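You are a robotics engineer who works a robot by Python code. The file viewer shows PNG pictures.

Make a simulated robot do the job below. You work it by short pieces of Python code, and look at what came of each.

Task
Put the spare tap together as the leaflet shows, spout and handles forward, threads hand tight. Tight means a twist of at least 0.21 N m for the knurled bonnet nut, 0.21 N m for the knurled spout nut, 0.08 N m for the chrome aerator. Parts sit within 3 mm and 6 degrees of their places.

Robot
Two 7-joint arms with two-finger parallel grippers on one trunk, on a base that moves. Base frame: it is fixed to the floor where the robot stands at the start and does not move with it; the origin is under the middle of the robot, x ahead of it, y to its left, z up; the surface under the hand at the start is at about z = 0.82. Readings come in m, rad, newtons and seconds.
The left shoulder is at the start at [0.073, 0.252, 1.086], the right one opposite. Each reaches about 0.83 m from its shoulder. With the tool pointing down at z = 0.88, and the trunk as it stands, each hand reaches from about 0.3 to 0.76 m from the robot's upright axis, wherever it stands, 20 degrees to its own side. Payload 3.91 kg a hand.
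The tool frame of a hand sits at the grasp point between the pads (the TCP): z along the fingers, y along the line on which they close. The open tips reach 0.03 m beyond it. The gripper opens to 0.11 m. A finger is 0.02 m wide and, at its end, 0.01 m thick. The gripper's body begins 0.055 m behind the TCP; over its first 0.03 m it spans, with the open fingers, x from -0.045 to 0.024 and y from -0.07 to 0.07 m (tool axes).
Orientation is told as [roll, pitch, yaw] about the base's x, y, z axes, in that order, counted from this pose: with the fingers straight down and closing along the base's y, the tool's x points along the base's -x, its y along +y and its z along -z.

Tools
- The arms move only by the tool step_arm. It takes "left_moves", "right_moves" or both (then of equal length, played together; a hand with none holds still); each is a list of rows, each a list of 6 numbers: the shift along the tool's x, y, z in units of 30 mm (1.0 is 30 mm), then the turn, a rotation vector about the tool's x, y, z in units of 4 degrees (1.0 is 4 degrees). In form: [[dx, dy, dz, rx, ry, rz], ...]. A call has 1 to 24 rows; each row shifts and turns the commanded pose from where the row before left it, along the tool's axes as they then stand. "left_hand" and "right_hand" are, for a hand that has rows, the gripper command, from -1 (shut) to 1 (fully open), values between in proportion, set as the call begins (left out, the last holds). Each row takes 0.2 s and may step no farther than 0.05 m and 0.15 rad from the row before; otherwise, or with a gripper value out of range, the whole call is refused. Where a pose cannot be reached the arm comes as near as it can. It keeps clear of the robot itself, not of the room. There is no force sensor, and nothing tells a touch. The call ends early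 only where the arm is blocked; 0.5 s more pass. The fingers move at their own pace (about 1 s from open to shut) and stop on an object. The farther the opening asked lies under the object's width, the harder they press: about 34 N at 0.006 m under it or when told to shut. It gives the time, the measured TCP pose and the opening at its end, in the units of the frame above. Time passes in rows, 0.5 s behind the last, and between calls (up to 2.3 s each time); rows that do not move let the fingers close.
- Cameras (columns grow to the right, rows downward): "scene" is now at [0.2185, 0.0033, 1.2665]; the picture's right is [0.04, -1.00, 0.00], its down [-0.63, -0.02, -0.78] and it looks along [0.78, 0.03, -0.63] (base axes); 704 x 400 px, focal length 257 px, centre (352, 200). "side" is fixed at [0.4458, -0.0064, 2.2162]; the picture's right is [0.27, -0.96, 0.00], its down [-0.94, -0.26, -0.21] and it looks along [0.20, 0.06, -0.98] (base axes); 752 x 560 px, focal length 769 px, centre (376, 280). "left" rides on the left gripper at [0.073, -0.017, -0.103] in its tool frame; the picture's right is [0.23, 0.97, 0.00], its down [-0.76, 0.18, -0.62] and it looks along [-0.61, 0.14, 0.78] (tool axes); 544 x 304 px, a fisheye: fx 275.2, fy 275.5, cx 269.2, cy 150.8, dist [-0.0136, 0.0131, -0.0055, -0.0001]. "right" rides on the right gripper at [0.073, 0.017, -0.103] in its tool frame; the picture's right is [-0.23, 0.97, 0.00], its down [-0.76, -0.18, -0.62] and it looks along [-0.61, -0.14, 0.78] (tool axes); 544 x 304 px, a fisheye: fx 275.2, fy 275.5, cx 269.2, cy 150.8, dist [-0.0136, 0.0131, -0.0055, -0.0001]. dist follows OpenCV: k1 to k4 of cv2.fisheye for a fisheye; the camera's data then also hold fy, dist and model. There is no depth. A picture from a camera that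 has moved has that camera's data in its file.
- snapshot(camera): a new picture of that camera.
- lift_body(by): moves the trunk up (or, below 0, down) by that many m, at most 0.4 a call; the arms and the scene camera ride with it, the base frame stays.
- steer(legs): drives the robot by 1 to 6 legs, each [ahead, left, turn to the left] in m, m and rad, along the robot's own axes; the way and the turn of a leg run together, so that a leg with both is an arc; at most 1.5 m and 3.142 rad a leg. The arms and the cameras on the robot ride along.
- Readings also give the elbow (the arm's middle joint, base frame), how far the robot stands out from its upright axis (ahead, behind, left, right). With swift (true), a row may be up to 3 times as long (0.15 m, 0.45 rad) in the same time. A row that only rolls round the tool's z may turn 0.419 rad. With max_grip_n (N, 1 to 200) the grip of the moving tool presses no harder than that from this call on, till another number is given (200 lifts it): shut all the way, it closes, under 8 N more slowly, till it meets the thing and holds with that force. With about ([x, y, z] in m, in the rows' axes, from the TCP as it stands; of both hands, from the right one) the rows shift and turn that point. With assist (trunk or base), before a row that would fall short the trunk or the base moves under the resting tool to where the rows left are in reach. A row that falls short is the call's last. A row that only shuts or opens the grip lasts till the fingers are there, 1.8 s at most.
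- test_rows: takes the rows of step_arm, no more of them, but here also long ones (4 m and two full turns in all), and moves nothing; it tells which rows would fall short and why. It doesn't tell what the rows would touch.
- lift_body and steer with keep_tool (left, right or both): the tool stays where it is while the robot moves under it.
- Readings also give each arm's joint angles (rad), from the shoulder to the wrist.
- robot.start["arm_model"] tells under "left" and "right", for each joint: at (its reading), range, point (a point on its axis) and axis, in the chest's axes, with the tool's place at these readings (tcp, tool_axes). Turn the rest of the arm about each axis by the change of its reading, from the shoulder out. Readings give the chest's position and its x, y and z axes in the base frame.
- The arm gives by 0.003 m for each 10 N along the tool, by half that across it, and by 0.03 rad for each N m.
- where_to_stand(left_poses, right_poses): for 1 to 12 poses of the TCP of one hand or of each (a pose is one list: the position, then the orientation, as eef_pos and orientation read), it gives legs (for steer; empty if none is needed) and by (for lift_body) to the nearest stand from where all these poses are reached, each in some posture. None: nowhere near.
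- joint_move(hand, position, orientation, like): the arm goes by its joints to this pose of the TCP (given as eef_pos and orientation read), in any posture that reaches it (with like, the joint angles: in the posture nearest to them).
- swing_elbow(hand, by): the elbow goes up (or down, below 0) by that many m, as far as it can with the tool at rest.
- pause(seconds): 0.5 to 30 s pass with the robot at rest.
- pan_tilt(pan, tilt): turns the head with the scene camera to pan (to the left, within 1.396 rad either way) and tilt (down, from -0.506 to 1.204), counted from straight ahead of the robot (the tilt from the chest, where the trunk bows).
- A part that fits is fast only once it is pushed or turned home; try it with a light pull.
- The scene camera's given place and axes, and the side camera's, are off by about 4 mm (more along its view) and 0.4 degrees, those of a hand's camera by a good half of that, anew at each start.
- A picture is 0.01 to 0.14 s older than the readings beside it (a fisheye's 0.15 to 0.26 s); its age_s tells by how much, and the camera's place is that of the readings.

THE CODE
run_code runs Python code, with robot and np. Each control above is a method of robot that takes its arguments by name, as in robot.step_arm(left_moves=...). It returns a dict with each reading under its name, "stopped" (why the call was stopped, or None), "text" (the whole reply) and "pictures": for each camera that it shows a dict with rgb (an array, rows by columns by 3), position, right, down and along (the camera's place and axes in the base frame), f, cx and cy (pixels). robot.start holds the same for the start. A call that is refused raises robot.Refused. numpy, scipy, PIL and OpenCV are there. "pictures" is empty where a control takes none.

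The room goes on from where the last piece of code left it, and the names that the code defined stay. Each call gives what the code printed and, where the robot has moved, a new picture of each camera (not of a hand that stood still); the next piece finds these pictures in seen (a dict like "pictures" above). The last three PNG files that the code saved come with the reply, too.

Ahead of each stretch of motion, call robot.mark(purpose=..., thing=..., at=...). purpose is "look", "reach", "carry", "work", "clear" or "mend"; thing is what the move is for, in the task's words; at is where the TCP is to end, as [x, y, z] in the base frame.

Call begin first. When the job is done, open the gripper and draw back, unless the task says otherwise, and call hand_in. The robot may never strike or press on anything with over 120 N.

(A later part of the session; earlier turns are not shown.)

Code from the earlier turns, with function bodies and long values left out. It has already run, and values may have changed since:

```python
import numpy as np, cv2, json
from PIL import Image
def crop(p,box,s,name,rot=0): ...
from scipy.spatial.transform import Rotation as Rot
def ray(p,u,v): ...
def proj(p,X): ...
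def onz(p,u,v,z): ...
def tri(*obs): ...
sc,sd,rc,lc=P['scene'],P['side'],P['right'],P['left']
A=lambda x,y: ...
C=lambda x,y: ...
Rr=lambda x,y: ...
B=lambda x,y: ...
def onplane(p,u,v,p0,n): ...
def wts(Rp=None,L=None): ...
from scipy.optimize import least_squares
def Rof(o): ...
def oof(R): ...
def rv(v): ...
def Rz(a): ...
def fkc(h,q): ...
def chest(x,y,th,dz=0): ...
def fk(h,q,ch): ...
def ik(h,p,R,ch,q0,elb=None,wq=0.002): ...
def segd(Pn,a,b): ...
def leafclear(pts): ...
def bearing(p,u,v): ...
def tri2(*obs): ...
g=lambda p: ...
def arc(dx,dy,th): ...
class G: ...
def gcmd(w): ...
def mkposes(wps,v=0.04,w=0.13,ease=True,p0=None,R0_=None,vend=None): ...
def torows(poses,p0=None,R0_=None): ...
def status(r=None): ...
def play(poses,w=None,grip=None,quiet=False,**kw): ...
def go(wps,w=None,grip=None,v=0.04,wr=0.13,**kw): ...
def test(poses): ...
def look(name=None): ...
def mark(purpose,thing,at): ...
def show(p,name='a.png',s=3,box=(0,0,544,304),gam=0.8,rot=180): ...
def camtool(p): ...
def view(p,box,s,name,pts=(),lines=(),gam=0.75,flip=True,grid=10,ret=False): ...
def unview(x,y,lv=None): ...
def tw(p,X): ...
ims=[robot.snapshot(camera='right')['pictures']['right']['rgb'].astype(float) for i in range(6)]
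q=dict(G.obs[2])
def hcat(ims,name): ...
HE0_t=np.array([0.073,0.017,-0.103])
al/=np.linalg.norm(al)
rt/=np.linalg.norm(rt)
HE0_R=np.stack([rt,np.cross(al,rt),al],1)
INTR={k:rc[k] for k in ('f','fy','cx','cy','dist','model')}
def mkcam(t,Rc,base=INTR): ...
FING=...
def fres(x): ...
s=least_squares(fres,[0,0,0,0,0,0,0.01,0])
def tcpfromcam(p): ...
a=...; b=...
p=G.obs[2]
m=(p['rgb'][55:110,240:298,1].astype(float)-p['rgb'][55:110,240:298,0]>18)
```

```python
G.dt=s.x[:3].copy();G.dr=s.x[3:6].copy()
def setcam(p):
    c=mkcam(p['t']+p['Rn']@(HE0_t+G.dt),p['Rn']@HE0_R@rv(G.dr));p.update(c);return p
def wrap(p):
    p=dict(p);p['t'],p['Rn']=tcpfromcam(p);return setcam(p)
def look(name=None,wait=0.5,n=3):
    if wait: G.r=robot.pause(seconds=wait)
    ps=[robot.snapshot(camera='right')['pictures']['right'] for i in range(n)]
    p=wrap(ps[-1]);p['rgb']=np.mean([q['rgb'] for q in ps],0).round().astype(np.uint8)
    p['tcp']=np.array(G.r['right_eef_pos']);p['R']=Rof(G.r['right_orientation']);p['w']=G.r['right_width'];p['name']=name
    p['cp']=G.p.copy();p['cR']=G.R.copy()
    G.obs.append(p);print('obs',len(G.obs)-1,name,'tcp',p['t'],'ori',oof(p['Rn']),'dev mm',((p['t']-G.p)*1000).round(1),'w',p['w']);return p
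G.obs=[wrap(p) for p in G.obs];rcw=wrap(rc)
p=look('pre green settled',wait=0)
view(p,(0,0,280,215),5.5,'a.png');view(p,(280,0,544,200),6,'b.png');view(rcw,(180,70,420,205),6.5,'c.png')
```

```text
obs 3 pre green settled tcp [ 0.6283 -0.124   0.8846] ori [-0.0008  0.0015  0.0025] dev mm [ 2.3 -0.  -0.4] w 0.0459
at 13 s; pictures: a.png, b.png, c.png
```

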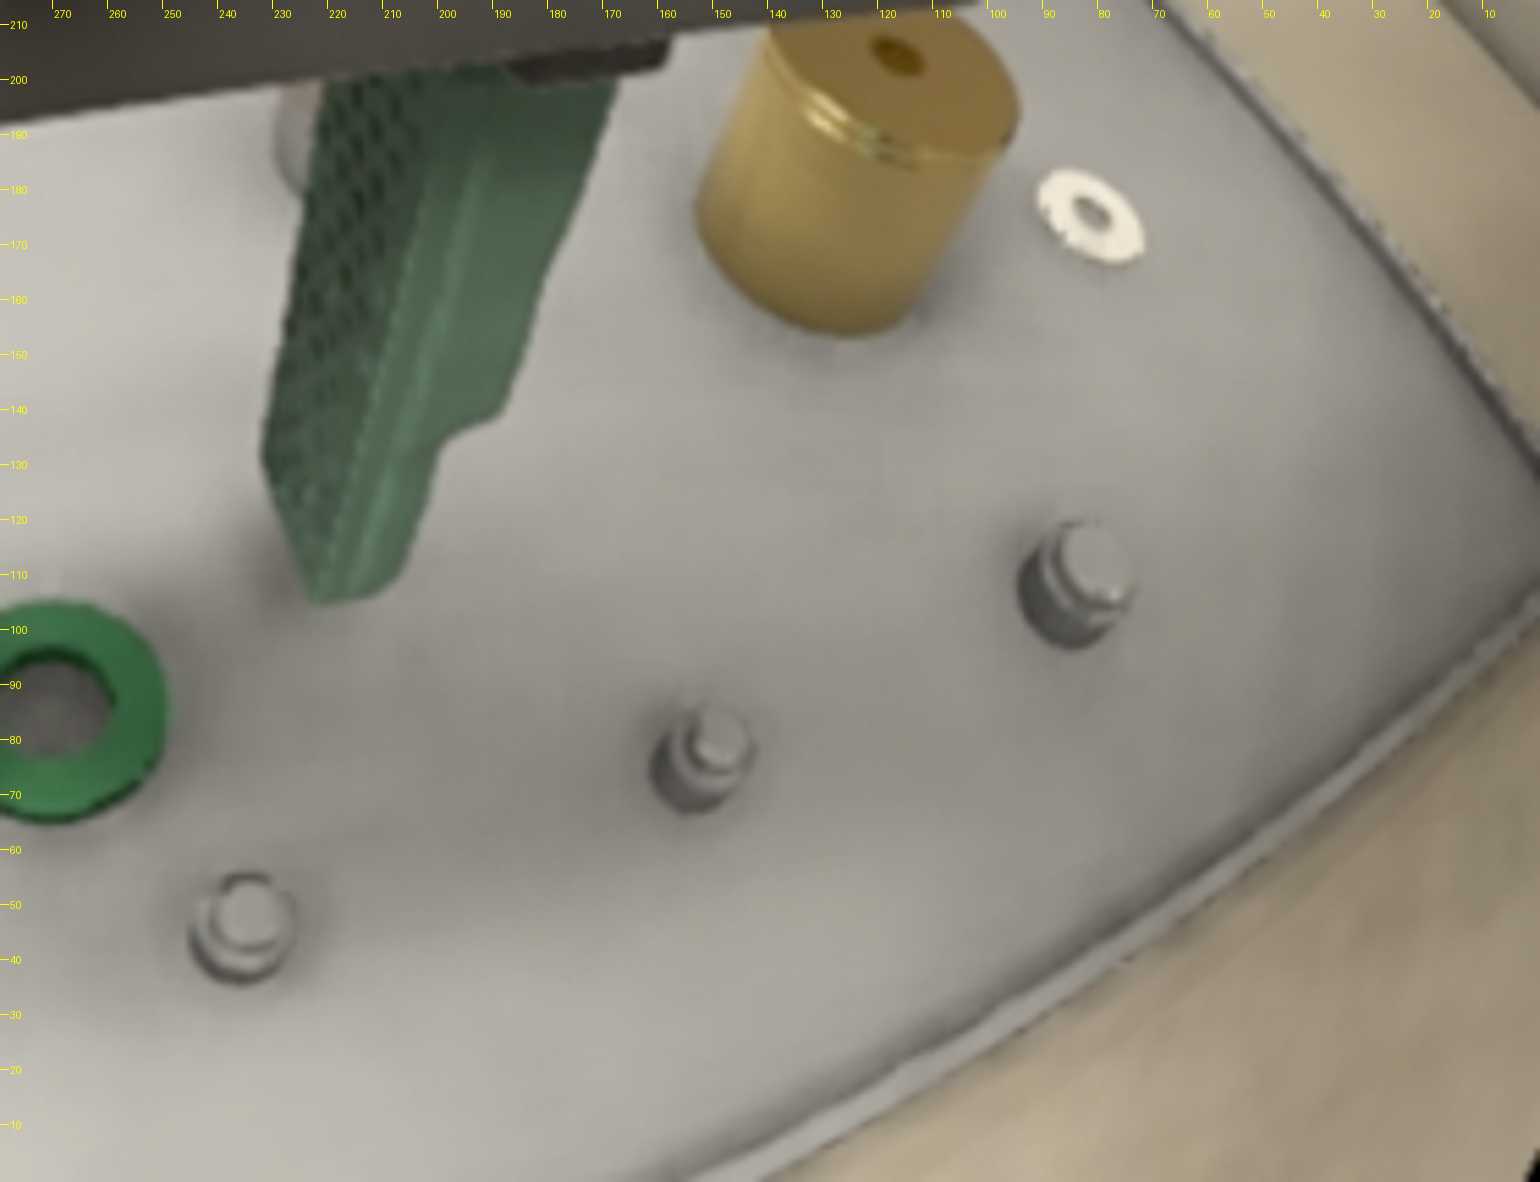

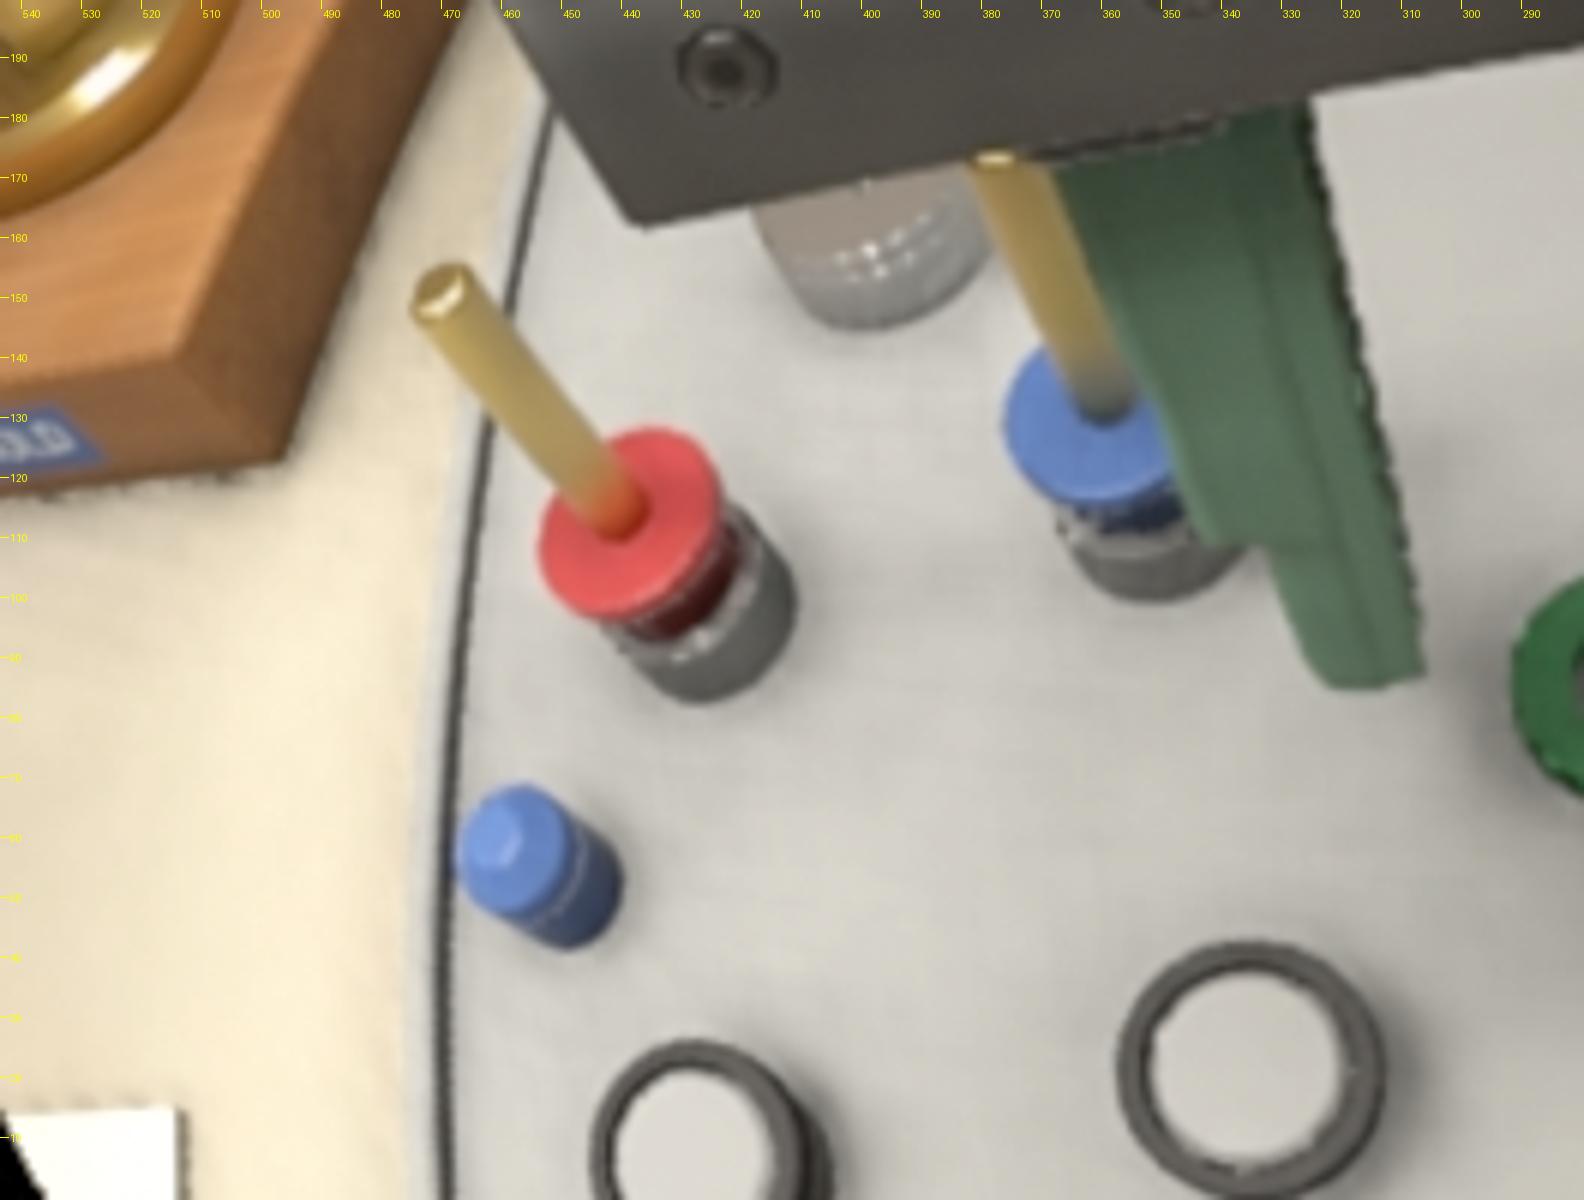

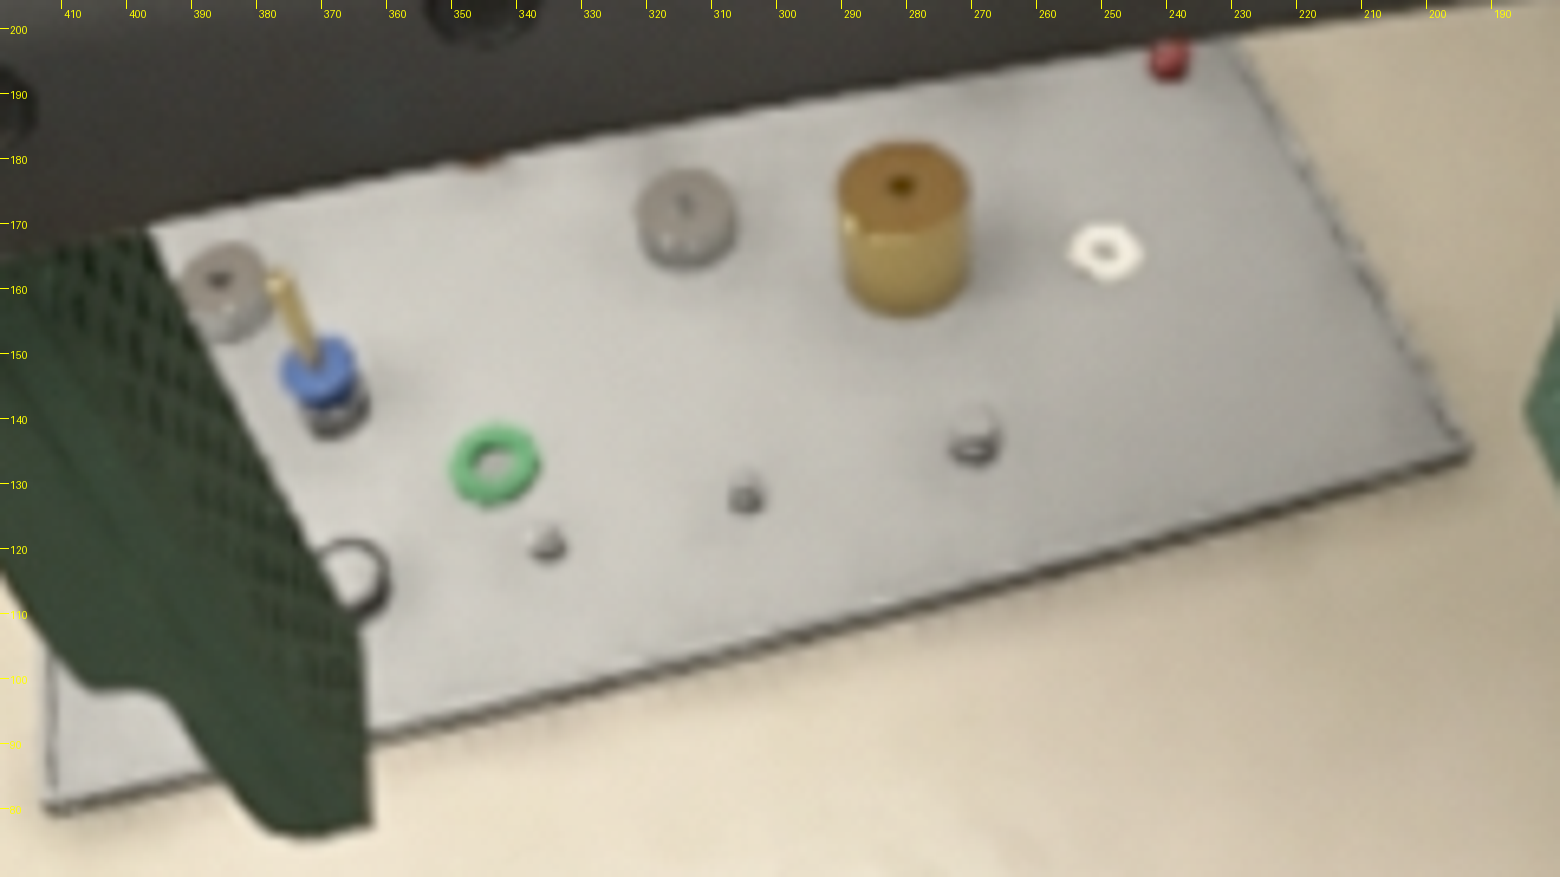

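```python
def LV(box,s,flip=True): return (box[0],box[1],int((box[2]-box[0])*s),int((box[3]-box[1])*s),s,flip)
G.views={'rc':rcw,'o1':G.obs[1],'o3':G.obs[3],'o0':G.obs[0],'side':sd,'scene':sc}
G.loose={'o1'}
G.M=[]
def add(vn,lv,sig=0.4,**pts):
    for k,(x,y) in pts.items():
        u,v=unview(x,y,lv) if lv else (x,y);G.M.append((vn,k,u,v,sig))
add('o3',LV((0,0,280,215),5.5),cov2=(897,57),wash1=(1091,214),s1=(248,913),s2=(718,742),s3=(1092,560))
add('o3',None,green=(270.1,86.2))
add('o3',LV((280,0,544,200),6),redstem=(441,290),redfl=(630,520),bluecap=(495,837),blk2=(1248,1068),blockNR=(175,355),blockNRb=(286,459),bluefl=(1103,402))
add('rc',LV((180,70,420,205),6.5),cov2=(901,186),wash1=(1105,251),green=(495,464),nut1=(219,279),bluestem=(277,281),bluefl=(318,367),nut2=(685,205))
add('o1',LV((30,0,290,140),6),green=(133,519),wash1=(1028,66),s1=(273,668),s2=(623,548),s3=(962,400))
add('o1',LV((284,0,544,200),6),redstem=(843,667),redfl=(945,777),bluestem=(1243,577),bluefl=(1297,700),nut1=(1071,491),bluecap=(862,1003),blk2=(1411,1142),blockNR=(510,623),blockNRb=(585,685),cold=(288,235),post=(55,170),rodsock=(181,196))
add('side',LV((240,170,660,450),3.5,False),0.5,green=(791,684),blk1=(573,703),blk2=(689,727),s1=(803,750),s2=(918,775),s3=(1055,802),wash1=(1193,711),wash2=(1349,313),cov1=(728,297),cov2=(1089,655),nut1=(669,474),nut2=(965,566),redstem=(603,554),bluestem=(722,579),bluecap=(547,623),redcap=(1319,581),h1=(879,334),h2=(992,356),aer=(1060,449),knob=(1090,271),spnut=(1275,306),sphub=(1192,327),rodtop=(1348,470),blockFR=(535,198),blockNR=(452,437),trayFL=(603,128),trayFR=(1412,283),trayNL=(473,780),trayNR=(1325,953))
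add('side',LV((250,180,400,305),9,False),0.5,hot=(418,420),cold=(903,588),post=(650,468),rodsock=(705,398))
add('scene',LV((300,160,570,285),6,False),0.6,green=(677,480),blk1=(400,540),blk2=(566,537),wash1=(1171,422),wash2=(1067,107),cov1=(449,127),cov2=(1029,333),nut1=(440,301),nut2=(823,319),redstem=(393,299),bluestem=(551,295),bluecap=(338,457),redcap=(1215,272),h1=(621,157),h2=(746,156),aer=(862,218),knob=(805,92),spnut=(993,95),sphub=(938,78),rodtop=(1198,76),blockFR=(215,110),blockNR=(168,295),trayFL=(275,88),trayFR=(1105,80),trayNL=(282,668),trayNR=(1550,640))
def Rc_(p): return np.stack([p['right'],p['down'],p['along']],1)
def BA(verbose=True):
    names=sorted({m[1] for m in G.M if sum(x[1]==m[1] for x in G.M)>=2})
    M=[m for m in G.M if m[1] in names]
    X0={n:tri(*[(G.views[m[0]],m[2],m[3]) for m in M if m[1]==n])[0] for n in names}
    ex=['side','scene']+sorted(G.loose)
    used=sorted({m[0] for m in M})
    byv={vn:[m for m in M if m[0]==vn] for vn in used}
    n0=8+6*len(ex)
    def cams(x):
        c={}
        for vn in used:
            p=G.views[vn]
            if 'Rn' in p: t=p['t']+p['Rn']@(HE0_t+x[:3]);Rc=p['Rn']@HE0_R@rv(x[3:6]);base=INTR
            else: t=p['position'];Rc=Rc_(p);base={k:p[k] for k in('f',)};base.update(cx=p['cx']-0.5,cy=p['cy']-0.5)
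            if vn in ex:
                i=8+6*ex.index(vn);t=t+x[i:i+3];Rc=Rc@rv(x[i+3:i+6])
            c[vn]=mkcam(t,Rc,base)
        return c
    def f(x):
        c=cams(x);X=x[n0:].reshape(-1,3);r=[fres(x[:8])]
        for vn in used:
            ms=byv[vn];uv=np.atleast_2d(proj(c[vn],X[[names.index(m[1]) for m in ms]]))
            r.append(((uv-np.array([m[2:4] for m in ms]))/np.array([m[4] for m in ms])[:,None]).ravel())
        for j,vn in enumerate(ex):
            i=8+6*j;r.append(x[i:i+3]/0.005);r.append(x[i+3:i+6]/0.007)
        return np.concatenate(r)
    x0=np.concatenate([G.dt,G.dr,[0.0094,0.0004],np.zeros(6*len(ex)),np.array([X0[n] for n in names]).ravel()])
    s=least_squares(f,x0,loss='soft_l1',f_scale=2,x_scale=0.001)
    cov=np.linalg.inv(s.jac.T@s.jac);sg=np.sqrt(np.diag(cov))
    G.dt,G.dr=s.x[:3].copy(),s.x[3:6].copy();G.X=dict(zip(names,s.x[n0:].reshape(-1,3)));G.cams=cams(s.x)
    for p in G.obs+[rcw]: setcam(p)
    print('dt',G.dt*1000,sg[:3]*1000,'dr',G.dr*1000,sg[3:6]*1000,'fing',s.x[6:8],'rms',np.sqrt(np.mean(s.fun**2)))
    for j,vn in enumerate(ex): print(vn,(s.x[8+6*j:14+6*j]*1000).round(1))
    if verbose:
        for i,n in enumerate(names): print(n,G.X[n],(sg[n0+3*i:n0+3*i+3]*1000).round(1),[(m[0],round(float(np.linalg.norm(proj(G.cams[m[0]],G.X[n])-m[2:4])),1)) for m in M if m[1]==n and np.linalg.norm(proj(G.cams[m[0]],G.X[n])-m[2:4])>0.9])
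BA()
view(G.obs[0],(0,0,140,190),6,'a.png',pts=[tuple(proj(G.obs[0],G.X[k])) for k in G.X])
```

```text
dt [ 3.4603  0.9252 -1.0942] [0.5092 0.2549 0.8336] dr [-7.5656  5.8153  2.0068] [1.2565 1.1792 1.8453] fing [0.0094 0.0004] rms 0.48644172850659223
side [ 0.9 -0.2  0.8  1.5 -2.7 -1.7]
scene [ 1.3 -1.5  0.8  1.4 -0.6 -3.1]
o1 [-0.3  0.3 -0.2 -3.1 -0.2 -0.7]
aer [ 0.7818 -0.2264  0.8372] [1.7 1.2 3.2] []
blk1 [ 0.5868 -0.016   0.8348] [1.3 0.9 3. ] []
blk2 [ 0.5905 -0.0761  0.8351] [0.8 0.4 2.3] []
blockFR [0.8362 0.0724 0.8509] [2.  1.2 3.4] []
blockNR [0.6981 0.0809 0.8506] [1.3 1.3 1.5] [('side', 1.7)]
blockNRb [0.7016 0.083  0.8188] [2.2 2.5 2.7] []
bluecap [0.6222 0.0078 0.8411] [0.8 0.8 1.5] []
bluefl [ 0.66   -0.0709  0.8495] [1.5 0.5 2.2] []
bluestem [ 0.6604 -0.071   0.8888] [1.2 0.5 1.8] []
cold [0.7713 0.133  0.8931] [1.5 1.3 1.8] []
cov1 [ 0.8078 -0.0386  0.8638] [1.8 1.  3.1] []
cov2 [ 0.676  -0.2598  0.864 ] [0.9 0.8 1.2] []
green [ 0.627  -0.1219  0.8274] [0.9 0.3 2. ] []
h1 [ 0.8146 -0.1203  0.8445] [1.8 1.  3.2] []
h2 [ 0.8192 -0.18    0.8436] [1.8 1.1 3.2] []
knob [ 0.878  -0.2196  0.8421] [2.1 1.3 3.5] []
nut1 [ 0.714  -0.0329  0.84  ] [1.4 0.6 2. ] []
nut2 [ 0.7084 -0.1927  0.8394] [1.4 0.8 2.1] []
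post [0.7729 0.1834 0.9266] [1.5 1.4 1.8] []
redcap [ 0.7497 -0.3706  0.8374] [1.7 1.6 3.2] []
redfl [ 0.6575 -0.0105  0.8467] [1.4 1.1 2.1] []
redstem [ 0.6562 -0.0113  0.8897] [0.9 0.7 1.2] []
rodsock [0.7984 0.1825 0.8907] [1.6 1.4 2. ] []
rodtop [ 0.7914 -0.3537  0.911 ] [1.7 1.5 2.8] []
s1 [ 0.5958 -0.1364  0.8314] [1.3 0.9 4.6] []
s2 [ 0.5985 -0.195   0.8351] [0.8 1.  2.1] []
s3 [ 0.6043 -0.2653  0.8343] [0.7 1.2 1.6] []
sphub [ 0.8553 -0.273   0.8666] [1.9 1.3 3.2] []
spnut [ 0.8872 -0.3183  0.8368] [2.2 1.6 3.7] []
trayFL [0.8899 0.0483 0.8291] [2.3 1.2 3.8] []
trayFR [ 0.9225 -0.3889  0.8253] [2.4 1.9 4. ] []
trayNL [0.5359 0.0233 0.8269] [1.2 1.  3.2] []
trayNR [ 0.5674 -0.4153  0.8248] [1.3 1.7 3.2] []
wash1 [ 0.6688 -0.3247  0.8255] [0.8 1.  1.3] []
wash2 [ 0.8977 -0.3603  0.8243] [2.3 1.8 3.8] []
at 13 s; pictures: a.png
```

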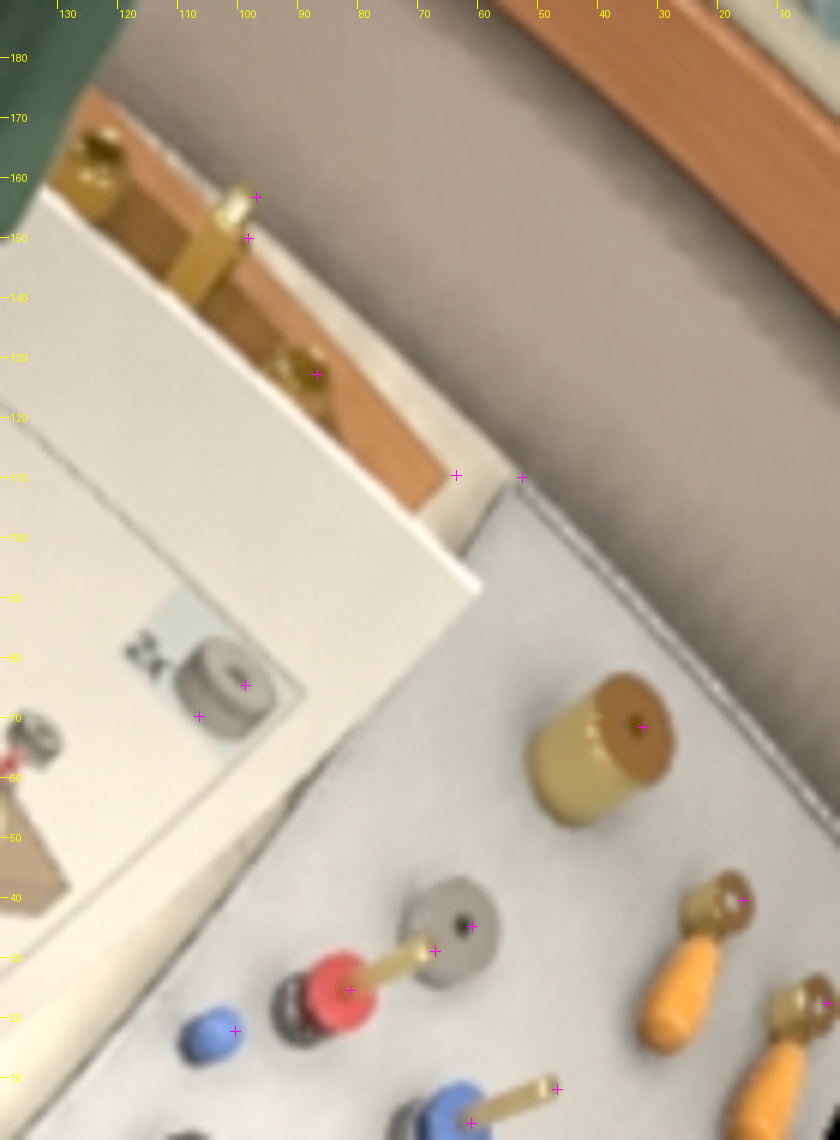

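```python
add('o0',LV((0,0,140,190),6),hot=(102,148),post=(241,192),cold=(305,370),blockFR=(448,473),trayFL=(512,478),cov1=(636,726),nut1=(463,926),h1=(736,900),h2=(822,1002),redstem=(427,949),redfl=(342,991),bluestem=(549,1087),bluecap=(227,1030))
BA()
```

```text
dt [ 3.9326  1.4395 -1.9631] [0.4925 0.194  0.7875] dr [-7.6912  3.6462  0.1198] [0.9321 1.0106 0.7219] fing [0.0095 0.0007] rms 0.5312034797461517
side [ 0.1  0.7 11.1  1.2 -2.9 -2.2]
scene [-0.7  0.   3.6 -0.6  0.1 -5.3]
o1 [-0.   0.7  0.4 -2.1 -0.4 -1.2]
aer [ 0.7833 -0.227   0.8364] [1.7 1.2 3.1] []
blk1 [ 0.5866 -0.0152  0.8339] [1.3 0.9 3. ] []
blk2 [ 0.5903 -0.0758  0.8345] [0.8 0.4 2.3] []
blockFR [0.8382 0.0743 0.8493] [1.9 0.8 2.2] []
blockNR [0.6985 0.0823 0.8498] [1.2 1.1 1.5] [('side', 1.7)]
blockNRb [0.7015 0.0838 0.8184] [1.9 2.2 2.6] []
bluecap [0.6221 0.0087 0.8405] [0.7 0.5 1.4] []
bluefl [ 0.6602 -0.0705  0.8492] [1.5 0.5 2.2] [('rc', 1.0)]
bluestem [ 0.6613 -0.0704  0.8877] [1.1 0.4 1.6] []
cold [0.7731 0.136  0.8914] [1.4 0.9 1.6] []
cov1 [ 0.8095 -0.0377  0.8626] [1.7 0.8 2. ] []
cov2 [ 0.6762 -0.2605  0.8644] [0.9 0.8 1.2] []
green [ 0.6272 -0.122   0.8265] [1.  0.3 2. ] []
h1 [ 0.8165 -0.1202  0.8429] [1.7 0.9 2.1] []
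h2 [ 0.821  -0.1801  0.8427] [1.7 1.  2.1] []
hot [0.779  0.2384 0.894 ] [1.9 1.1 2.3] []
knob [ 0.8804 -0.2201  0.841 ] [2.  1.2 3.4] []
nut1 [ 0.7151 -0.0322  0.8384] [1.2 0.5 1.7] []
nut2 [ 0.7093 -0.1932  0.8384] [1.4 0.8 2.1] []
post [0.7748 0.1872 0.9249] [1.4 1.  1.6] []
redcap [ 0.7509 -0.3722  0.837 ] [1.6 1.5 3.2] []
redfl [ 0.6574 -0.0099  0.8466] [0.9 0.6 1.5] []
redstem [ 0.6564 -0.0103  0.8895] [0.8 0.5 1.2] []
rodsock [0.8    0.1854 0.8891] [1.5 1.2 1.8] []
rodtop [ 0.793  -0.3552  0.911 ] [1.7 1.4 2.8] []
s1 [ 0.5956 -0.1366  0.8312] [1.3 0.9 4.6] []
s2 [ 0.5983 -0.1954  0.8354] [0.8 1.1 2.2] []
s3 [ 0.6041 -0.2661  0.8347] [0.7 1.2 1.6] []
sphub [ 0.8574 -0.2739  0.8659] [1.9 1.3 3.1] []
spnut [ 0.8896 -0.3196  0.8358] [2.1 1.5 3.5] []
trayFL [0.8929 0.0501 0.8256] [2.  0.9 2.3] []
trayFR [ 0.9252 -0.3907  0.8244] [2.3 1.8 3.8] []
trayNL [0.5353 0.0244 0.826 ] [1.2 0.9 3.2] []
trayNR [ 0.5672 -0.4172  0.8249] [1.3 1.7 3.2] []
wash1 [ 0.669  -0.3258  0.826 ] [0.8 0.9 1.2] []
wash2 [ 0.9002 -0.3619  0.8234] [2.2 1.7 3.7] []
at 13 s; pictures: none, as the robot has not moved
```

```python
def dev():
    p=G.obs[-1];return p['t']-p['cp'],Rot.from_matrix(p['Rn']@p['cR'].T).as_rotvec()
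def corr(p,o=None,ori=True):
    d,e=dev();R=None
    if o is not None:
        R=np.array(o) if np.ndim(o)==2 else Rof(o)
        if ori: R=rv(-e)@R
    return (np.array(p,float)-d,R)
go([corr([0.6272,-0.122,0.8565],[0,0,0])],v=0.012)
p=look('green low')
view(p,(190,70,350,160),10,'a.png',pts=[tuple(proj(p,G.X['green']))])
```

```text
t 14.3 pos [ 0.6258 -0.1214  0.8587] ori [0.001, 0.002, 0.006] w 0.0459 | err mm [0.9 0.6 1.8] mrad [0. 3. 8.] 
   q [1.831, 2.337, -1.611, 2.388, -1.613, 1.269, -1.848] elb [0.5207, -0.3943, 1.1454] chest [0.0915, -0.0564, 1.0959] 
obs 4 green low tcp [ 0.6256 -0.1215  0.8571] ori [0.0023 0.0003 0.0021] dev mm [0.7 0.5 0.2] w 0.0459
at 15 s; pictures: scene, right, side, a.png
```

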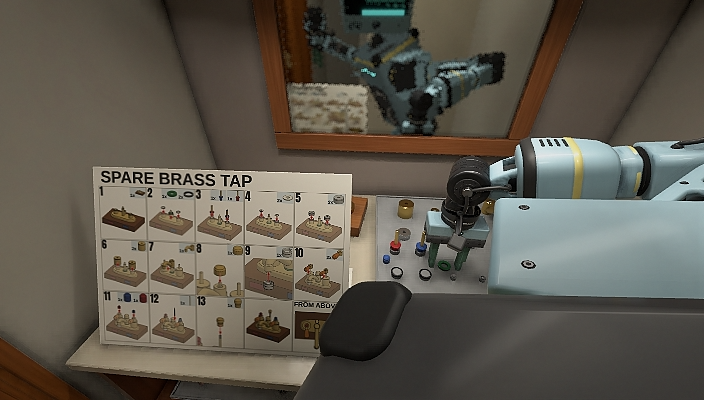

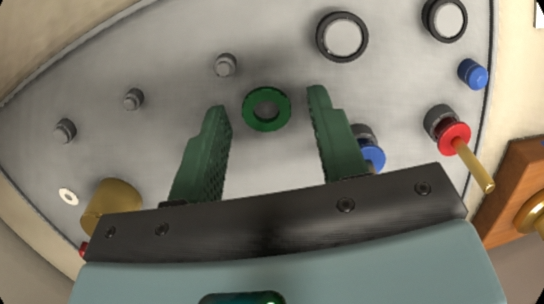

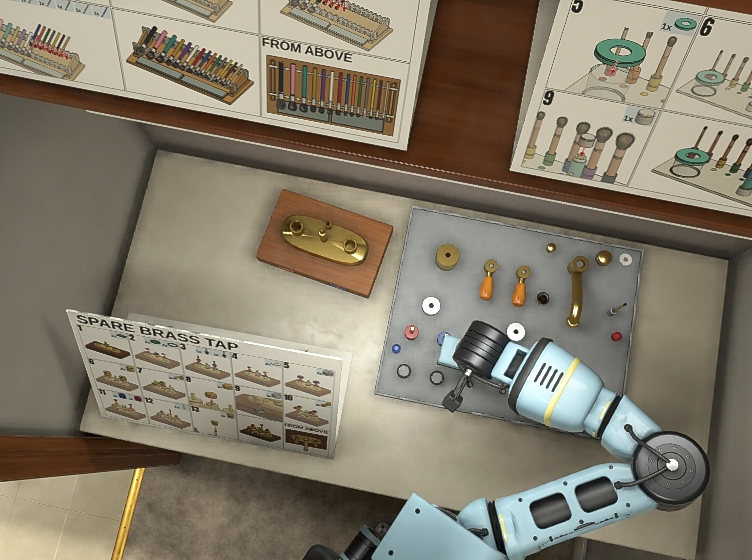

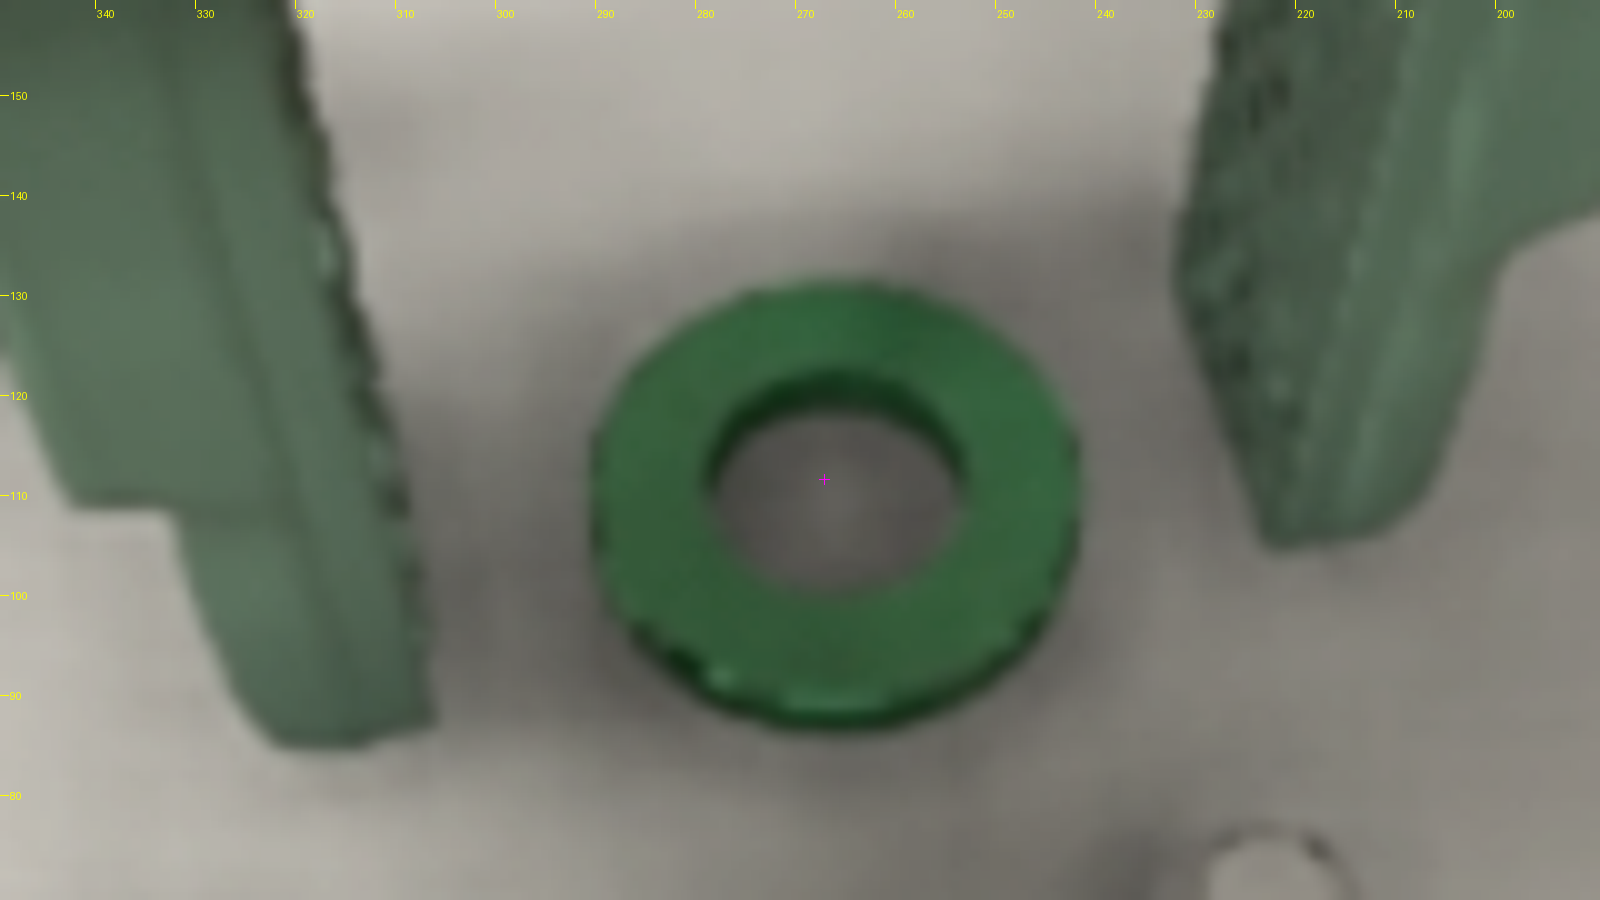

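```python
from scipy.ndimage import map_coordinates,gaussian_filter
def circ(c,r,n=90,a0=0,a1=360,R=None):
    a=np.radians(np.linspace(a0,a1,n,endpoint=(a1-a0)<360));X=np.stack([r*np.cos(a),r*np.sin(a),0*a],1)
    if R is not None: X=X@R.T
    return np.array(c)+X
def rays(p,uv):
    K=np.array([[p['f'],0,p['cx']],[0,p['fy'],p['cy']],[0,0,1.]])
    xy=cv2.fisheye.undistortPoints(np.array(uv,float)[None],K,np.array(p['dist'],float))[0]
    d=xy[:,:1]*p['right']+xy[:,1:]*p['down']+p['along'];return d/np.linalg.norm(d,axis=1,keepdims=True)
def edges(p,c,r,arcs=((0,360),),sr=2.0,R=None,thr=4,chan=None,sign=0):
    im=gaussian_filter(p['rgb'].astype(float),(0.5,0.5,0));out=[]
    if chan is not None: im=(im@np.array(chan,float))[...,None]
    for a0,a1 in arcs:
        n=max(4,int((a1-a0)/4));uv=proj(p,circ(c,r,n,a0,a1,R));uv2=proj(p,circ(c,r,n,a0+0.5,a1+0.5,R));uo=proj(p,circ(c,r*1.02,n,a0,a1,R))
        for q,q2,qo in zip(uv,uv2,uo):
            t=q2-q;t/=np.linalg.norm(t);nn=np.array([t[1],-t[0]])
            if nn@(qo-q)<0: nn=-nn
            ss=np.arange(-sr-0.5,sr+0.51,0.1);pr=0
            for o in (-0.7,0,0.7):
                xy=q+o*t+ss[:,None]*nn
                pr=pr+np.stack([map_coordinates(im[...,k],[xy[:,1],xy[:,0]],order=1,mode='nearest') for k in range(im.shape[2])],1)/3
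            dg=pr[10:]-pr[:-10];g=np.linalg.norm(dg,axis=1) if sign==0 else sign*dg.mean(1);i=g.argmax()
            if g[i]>thr and 0<i<len(g)-1:
                lo=hi=i
                while lo>0 and g[lo-1]>0.75*g[i]: lo-=1
                while hi<len(g)-1 and g[hi+1]>0.75*g[i]: hi+=1
                wt=g[lo:hi+1]-0.75*g[i];out.append(q+nn*(ss[5:-5][lo:hi+1]@wt/wt.sum()))
    return np.array(out).reshape(-1,2)
def fitc(ps,c,r,arcs=((0,360),),free='xyr',sr=2.0,it=3,R=None,quiet=False,**kw):
    if isinstance(ps,dict): ps=[ps]
    x=np.array(list(c)+[r],float);idx=['xyzr'.index(k) for k in free];nz=np.array([0,0,1.]) if R is None else R[:,2]
    for k in range(it):
        E=[edges(p,x[:3],x[3],arcs if not isinstance(arcs,dict) else arcs[i],sr if k==0 else min(sr,1.5),R,**kw) for i,p in enumerate(ps)];D=[rays(p,e) for p,e in zip(ps,E)]
        def f(y):
            z=x.copy();z[idx]=y;rr=[]
            for p,d in zip(ps,D):
                t=((z[:3]-p['position'])@nz)/(d@nz);Q=p['position']+d*t[:,None]
                rr.append((np.linalg.norm(Q-z[:3],axis=1)-z[3])/t*275)
            return np.concatenate(rr)
        s=least_squares(f,x[idx],loss='cauchy',f_scale=0.3,x_scale=0.001);x[idx]=s.x
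    G.E=E
    if not quiet: print('  circle',x[:3].round(4),'dia %.2f'%(x[3]*2000),'n',len(s.fun),'med %.2f'%np.median(np.abs(s.fun)))
    return x[:3].copy(),x[3]
o3,o4,o1=G.obs[3],G.obs[4],G.obs[1]
for ps in ([o3,o4],[o1,o3,o4]):
    fitc(ps,[0.6272,-0.122,0.8265],0.0135,((-80,80),),'xyzr')
    fitc(ps,[0.6272,-0.122,0.8265],0.0072,((100,260),),'xyzr',chan=(-1,1,0),thr=2)
ci,ri=fitc(o4,[0.6272,-0.122,0.8265],0.0135,((-85,85),))
view(o4,(0,0,280,215),5.5,'a.png',pts=[tuple(proj(o4,G.X[k])) for k in G.X],lines=[G.E[0]]);view(o4,(280,0,544,200),6,'b.png',pts=[tuple(proj(o4,G.X[k])) for k in G.X])
```

```text
circle [ 0.6298 -0.1231  0.8214] dia 29.61 n 80 med 0.23
  circle [ 0.6304 -0.123   0.8199] dia 14.54 n 80 med 0.18
  circle [ 0.6264 -0.1223  0.8272] dia 28.46 n 120 med 0.26
  circle [ 0.6263 -0.1222  0.8273] dia 14.23 n 119 med 0.30
  circle [ 0.6269 -0.1225  0.8265] dia 28.35 n 42 med 0.09
at 15 s; pictures: a.png, b.png
```

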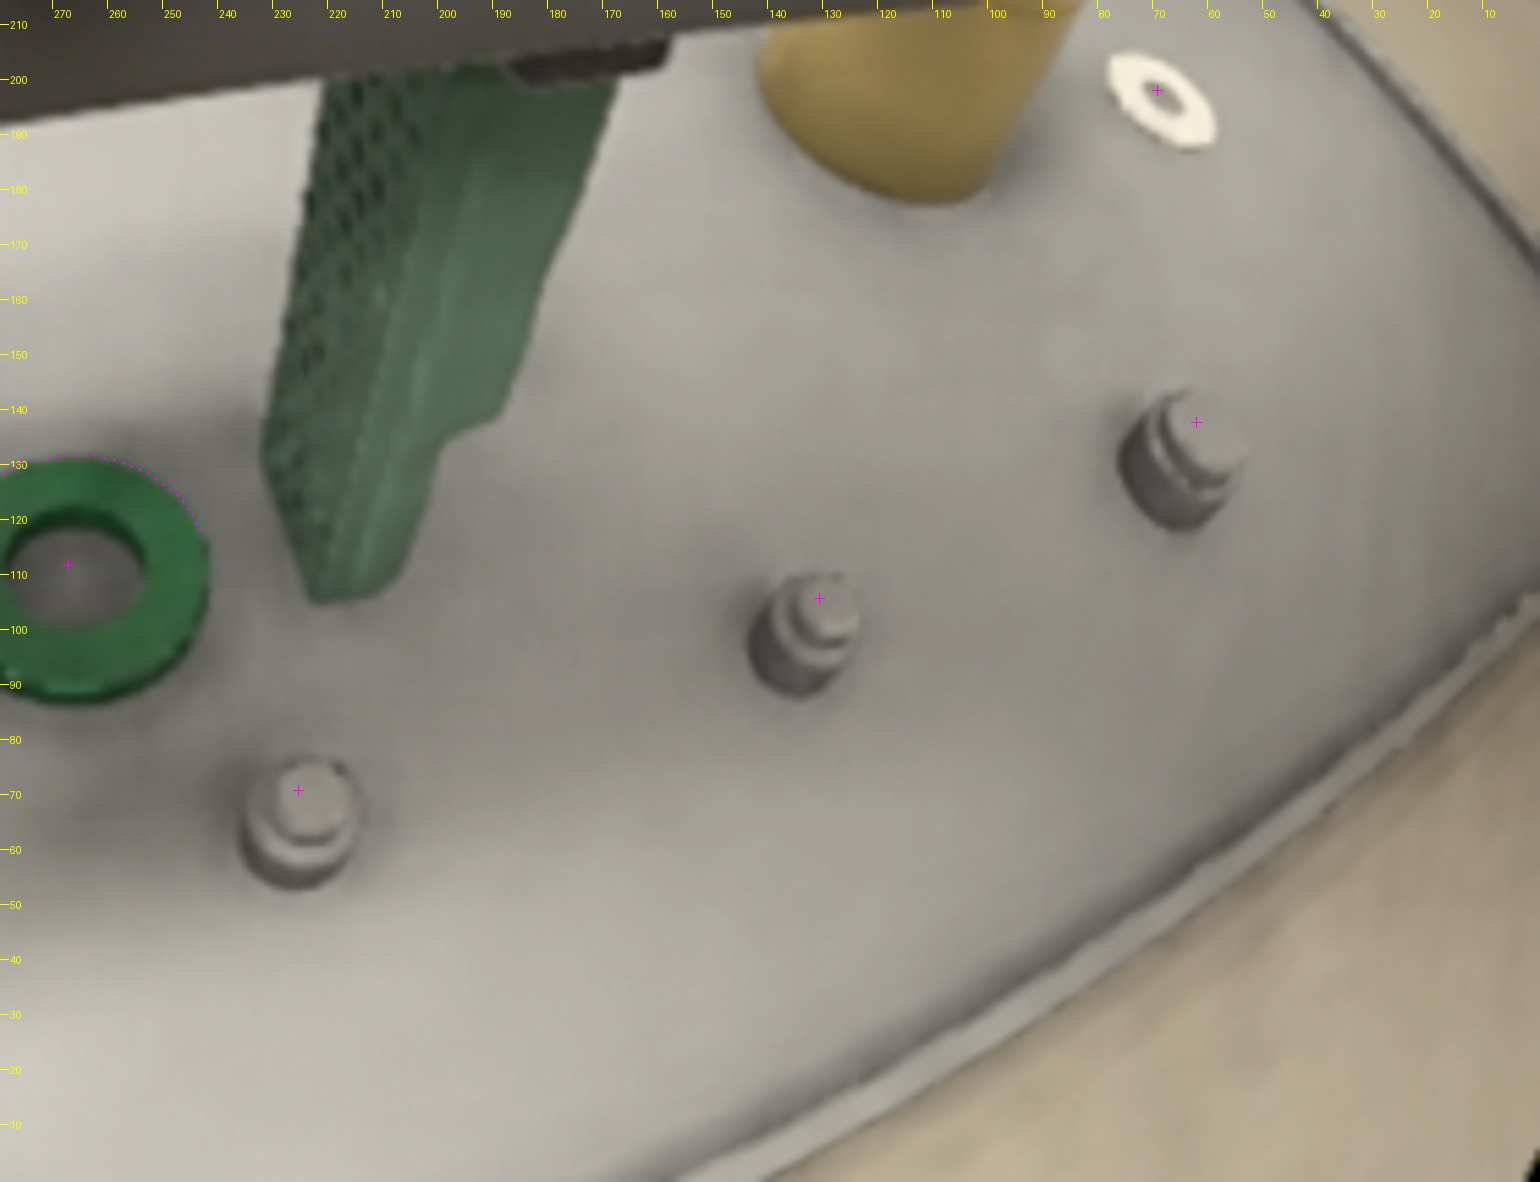

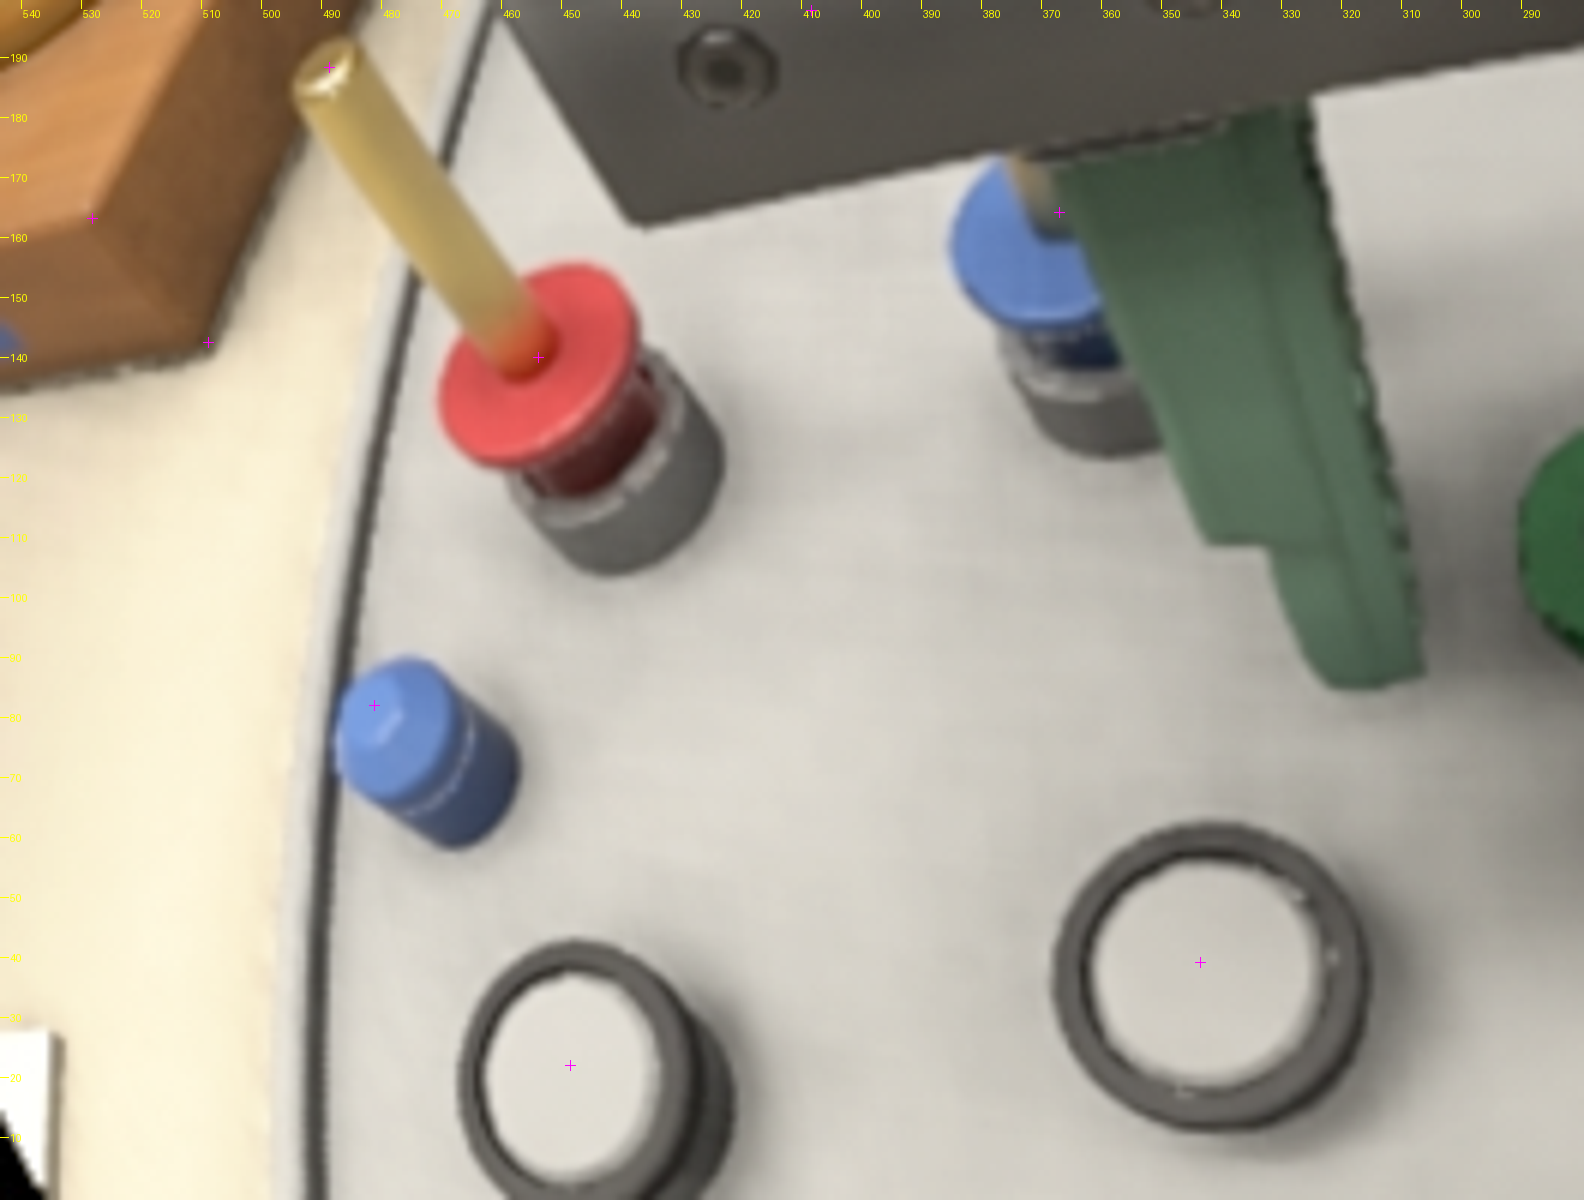

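```python
def hold(n=1): return [(G.p.copy(),G.R.copy())]*n
def grip(w,f=None,n=1): return play(hold(n),w=w,grip=f)
go([(G.p+[0.001,-0.0008,-0.004],None)])
grip(0,12)
p=look('green gripped')
c,r_=fitc(p,[0.6269,-0.1225,0.8265],0.0141,((-50,50),(130,230)),sr=3)
c,r_=fitc(p,c,0.0071,((0,360),),sr=2)
view(p,(190,70,350,160),10,'a.png',lines=[G.E[0]])
```

```text
t 15.4 pos [ 0.626  -0.1219  0.8579] ori [0.0, -0.001, -0.006] w 0.0456 | err mm [0.1 0.9 5. ] mrad [-1.  0. -4.] 
   q [1.829, 2.339, -1.616, 2.386, -1.616, 1.262, -1.841] elb [0.5172, -0.3958, 1.1429] chest [0.0919, -0.0568, 1.0967] 
t 17.1 pos [ 0.6272 -0.123   0.8587] ori [0.0, -0.001, -0.006] w 0.0272 | err mm [ 1.3 -0.2  5.8] mrad [-1.  0. -4.] 
   q [1.827, 2.34, -1.614, 2.384, -1.614, 1.26, -1.845] elb [0.5177, -0.3954, 1.1428] chest [0.0919, -0.0573, 1.0967] 
obs 5 green gripped tcp [ 0.6262 -0.1236  0.8562] ori [-0.0036  0.0012 -0.0058] dev mm [ 0.3 -0.8  3.3] w 0.0272
  circle [ 0.6267 -0.1245  0.8265] dia 30.37 n 47 med 0.19
  circle [ 0.6265 -0.1241  0.8265] dia 12.62 n 89 med 0.40
at 18 s; pictures: scene, right, side, a.png
```

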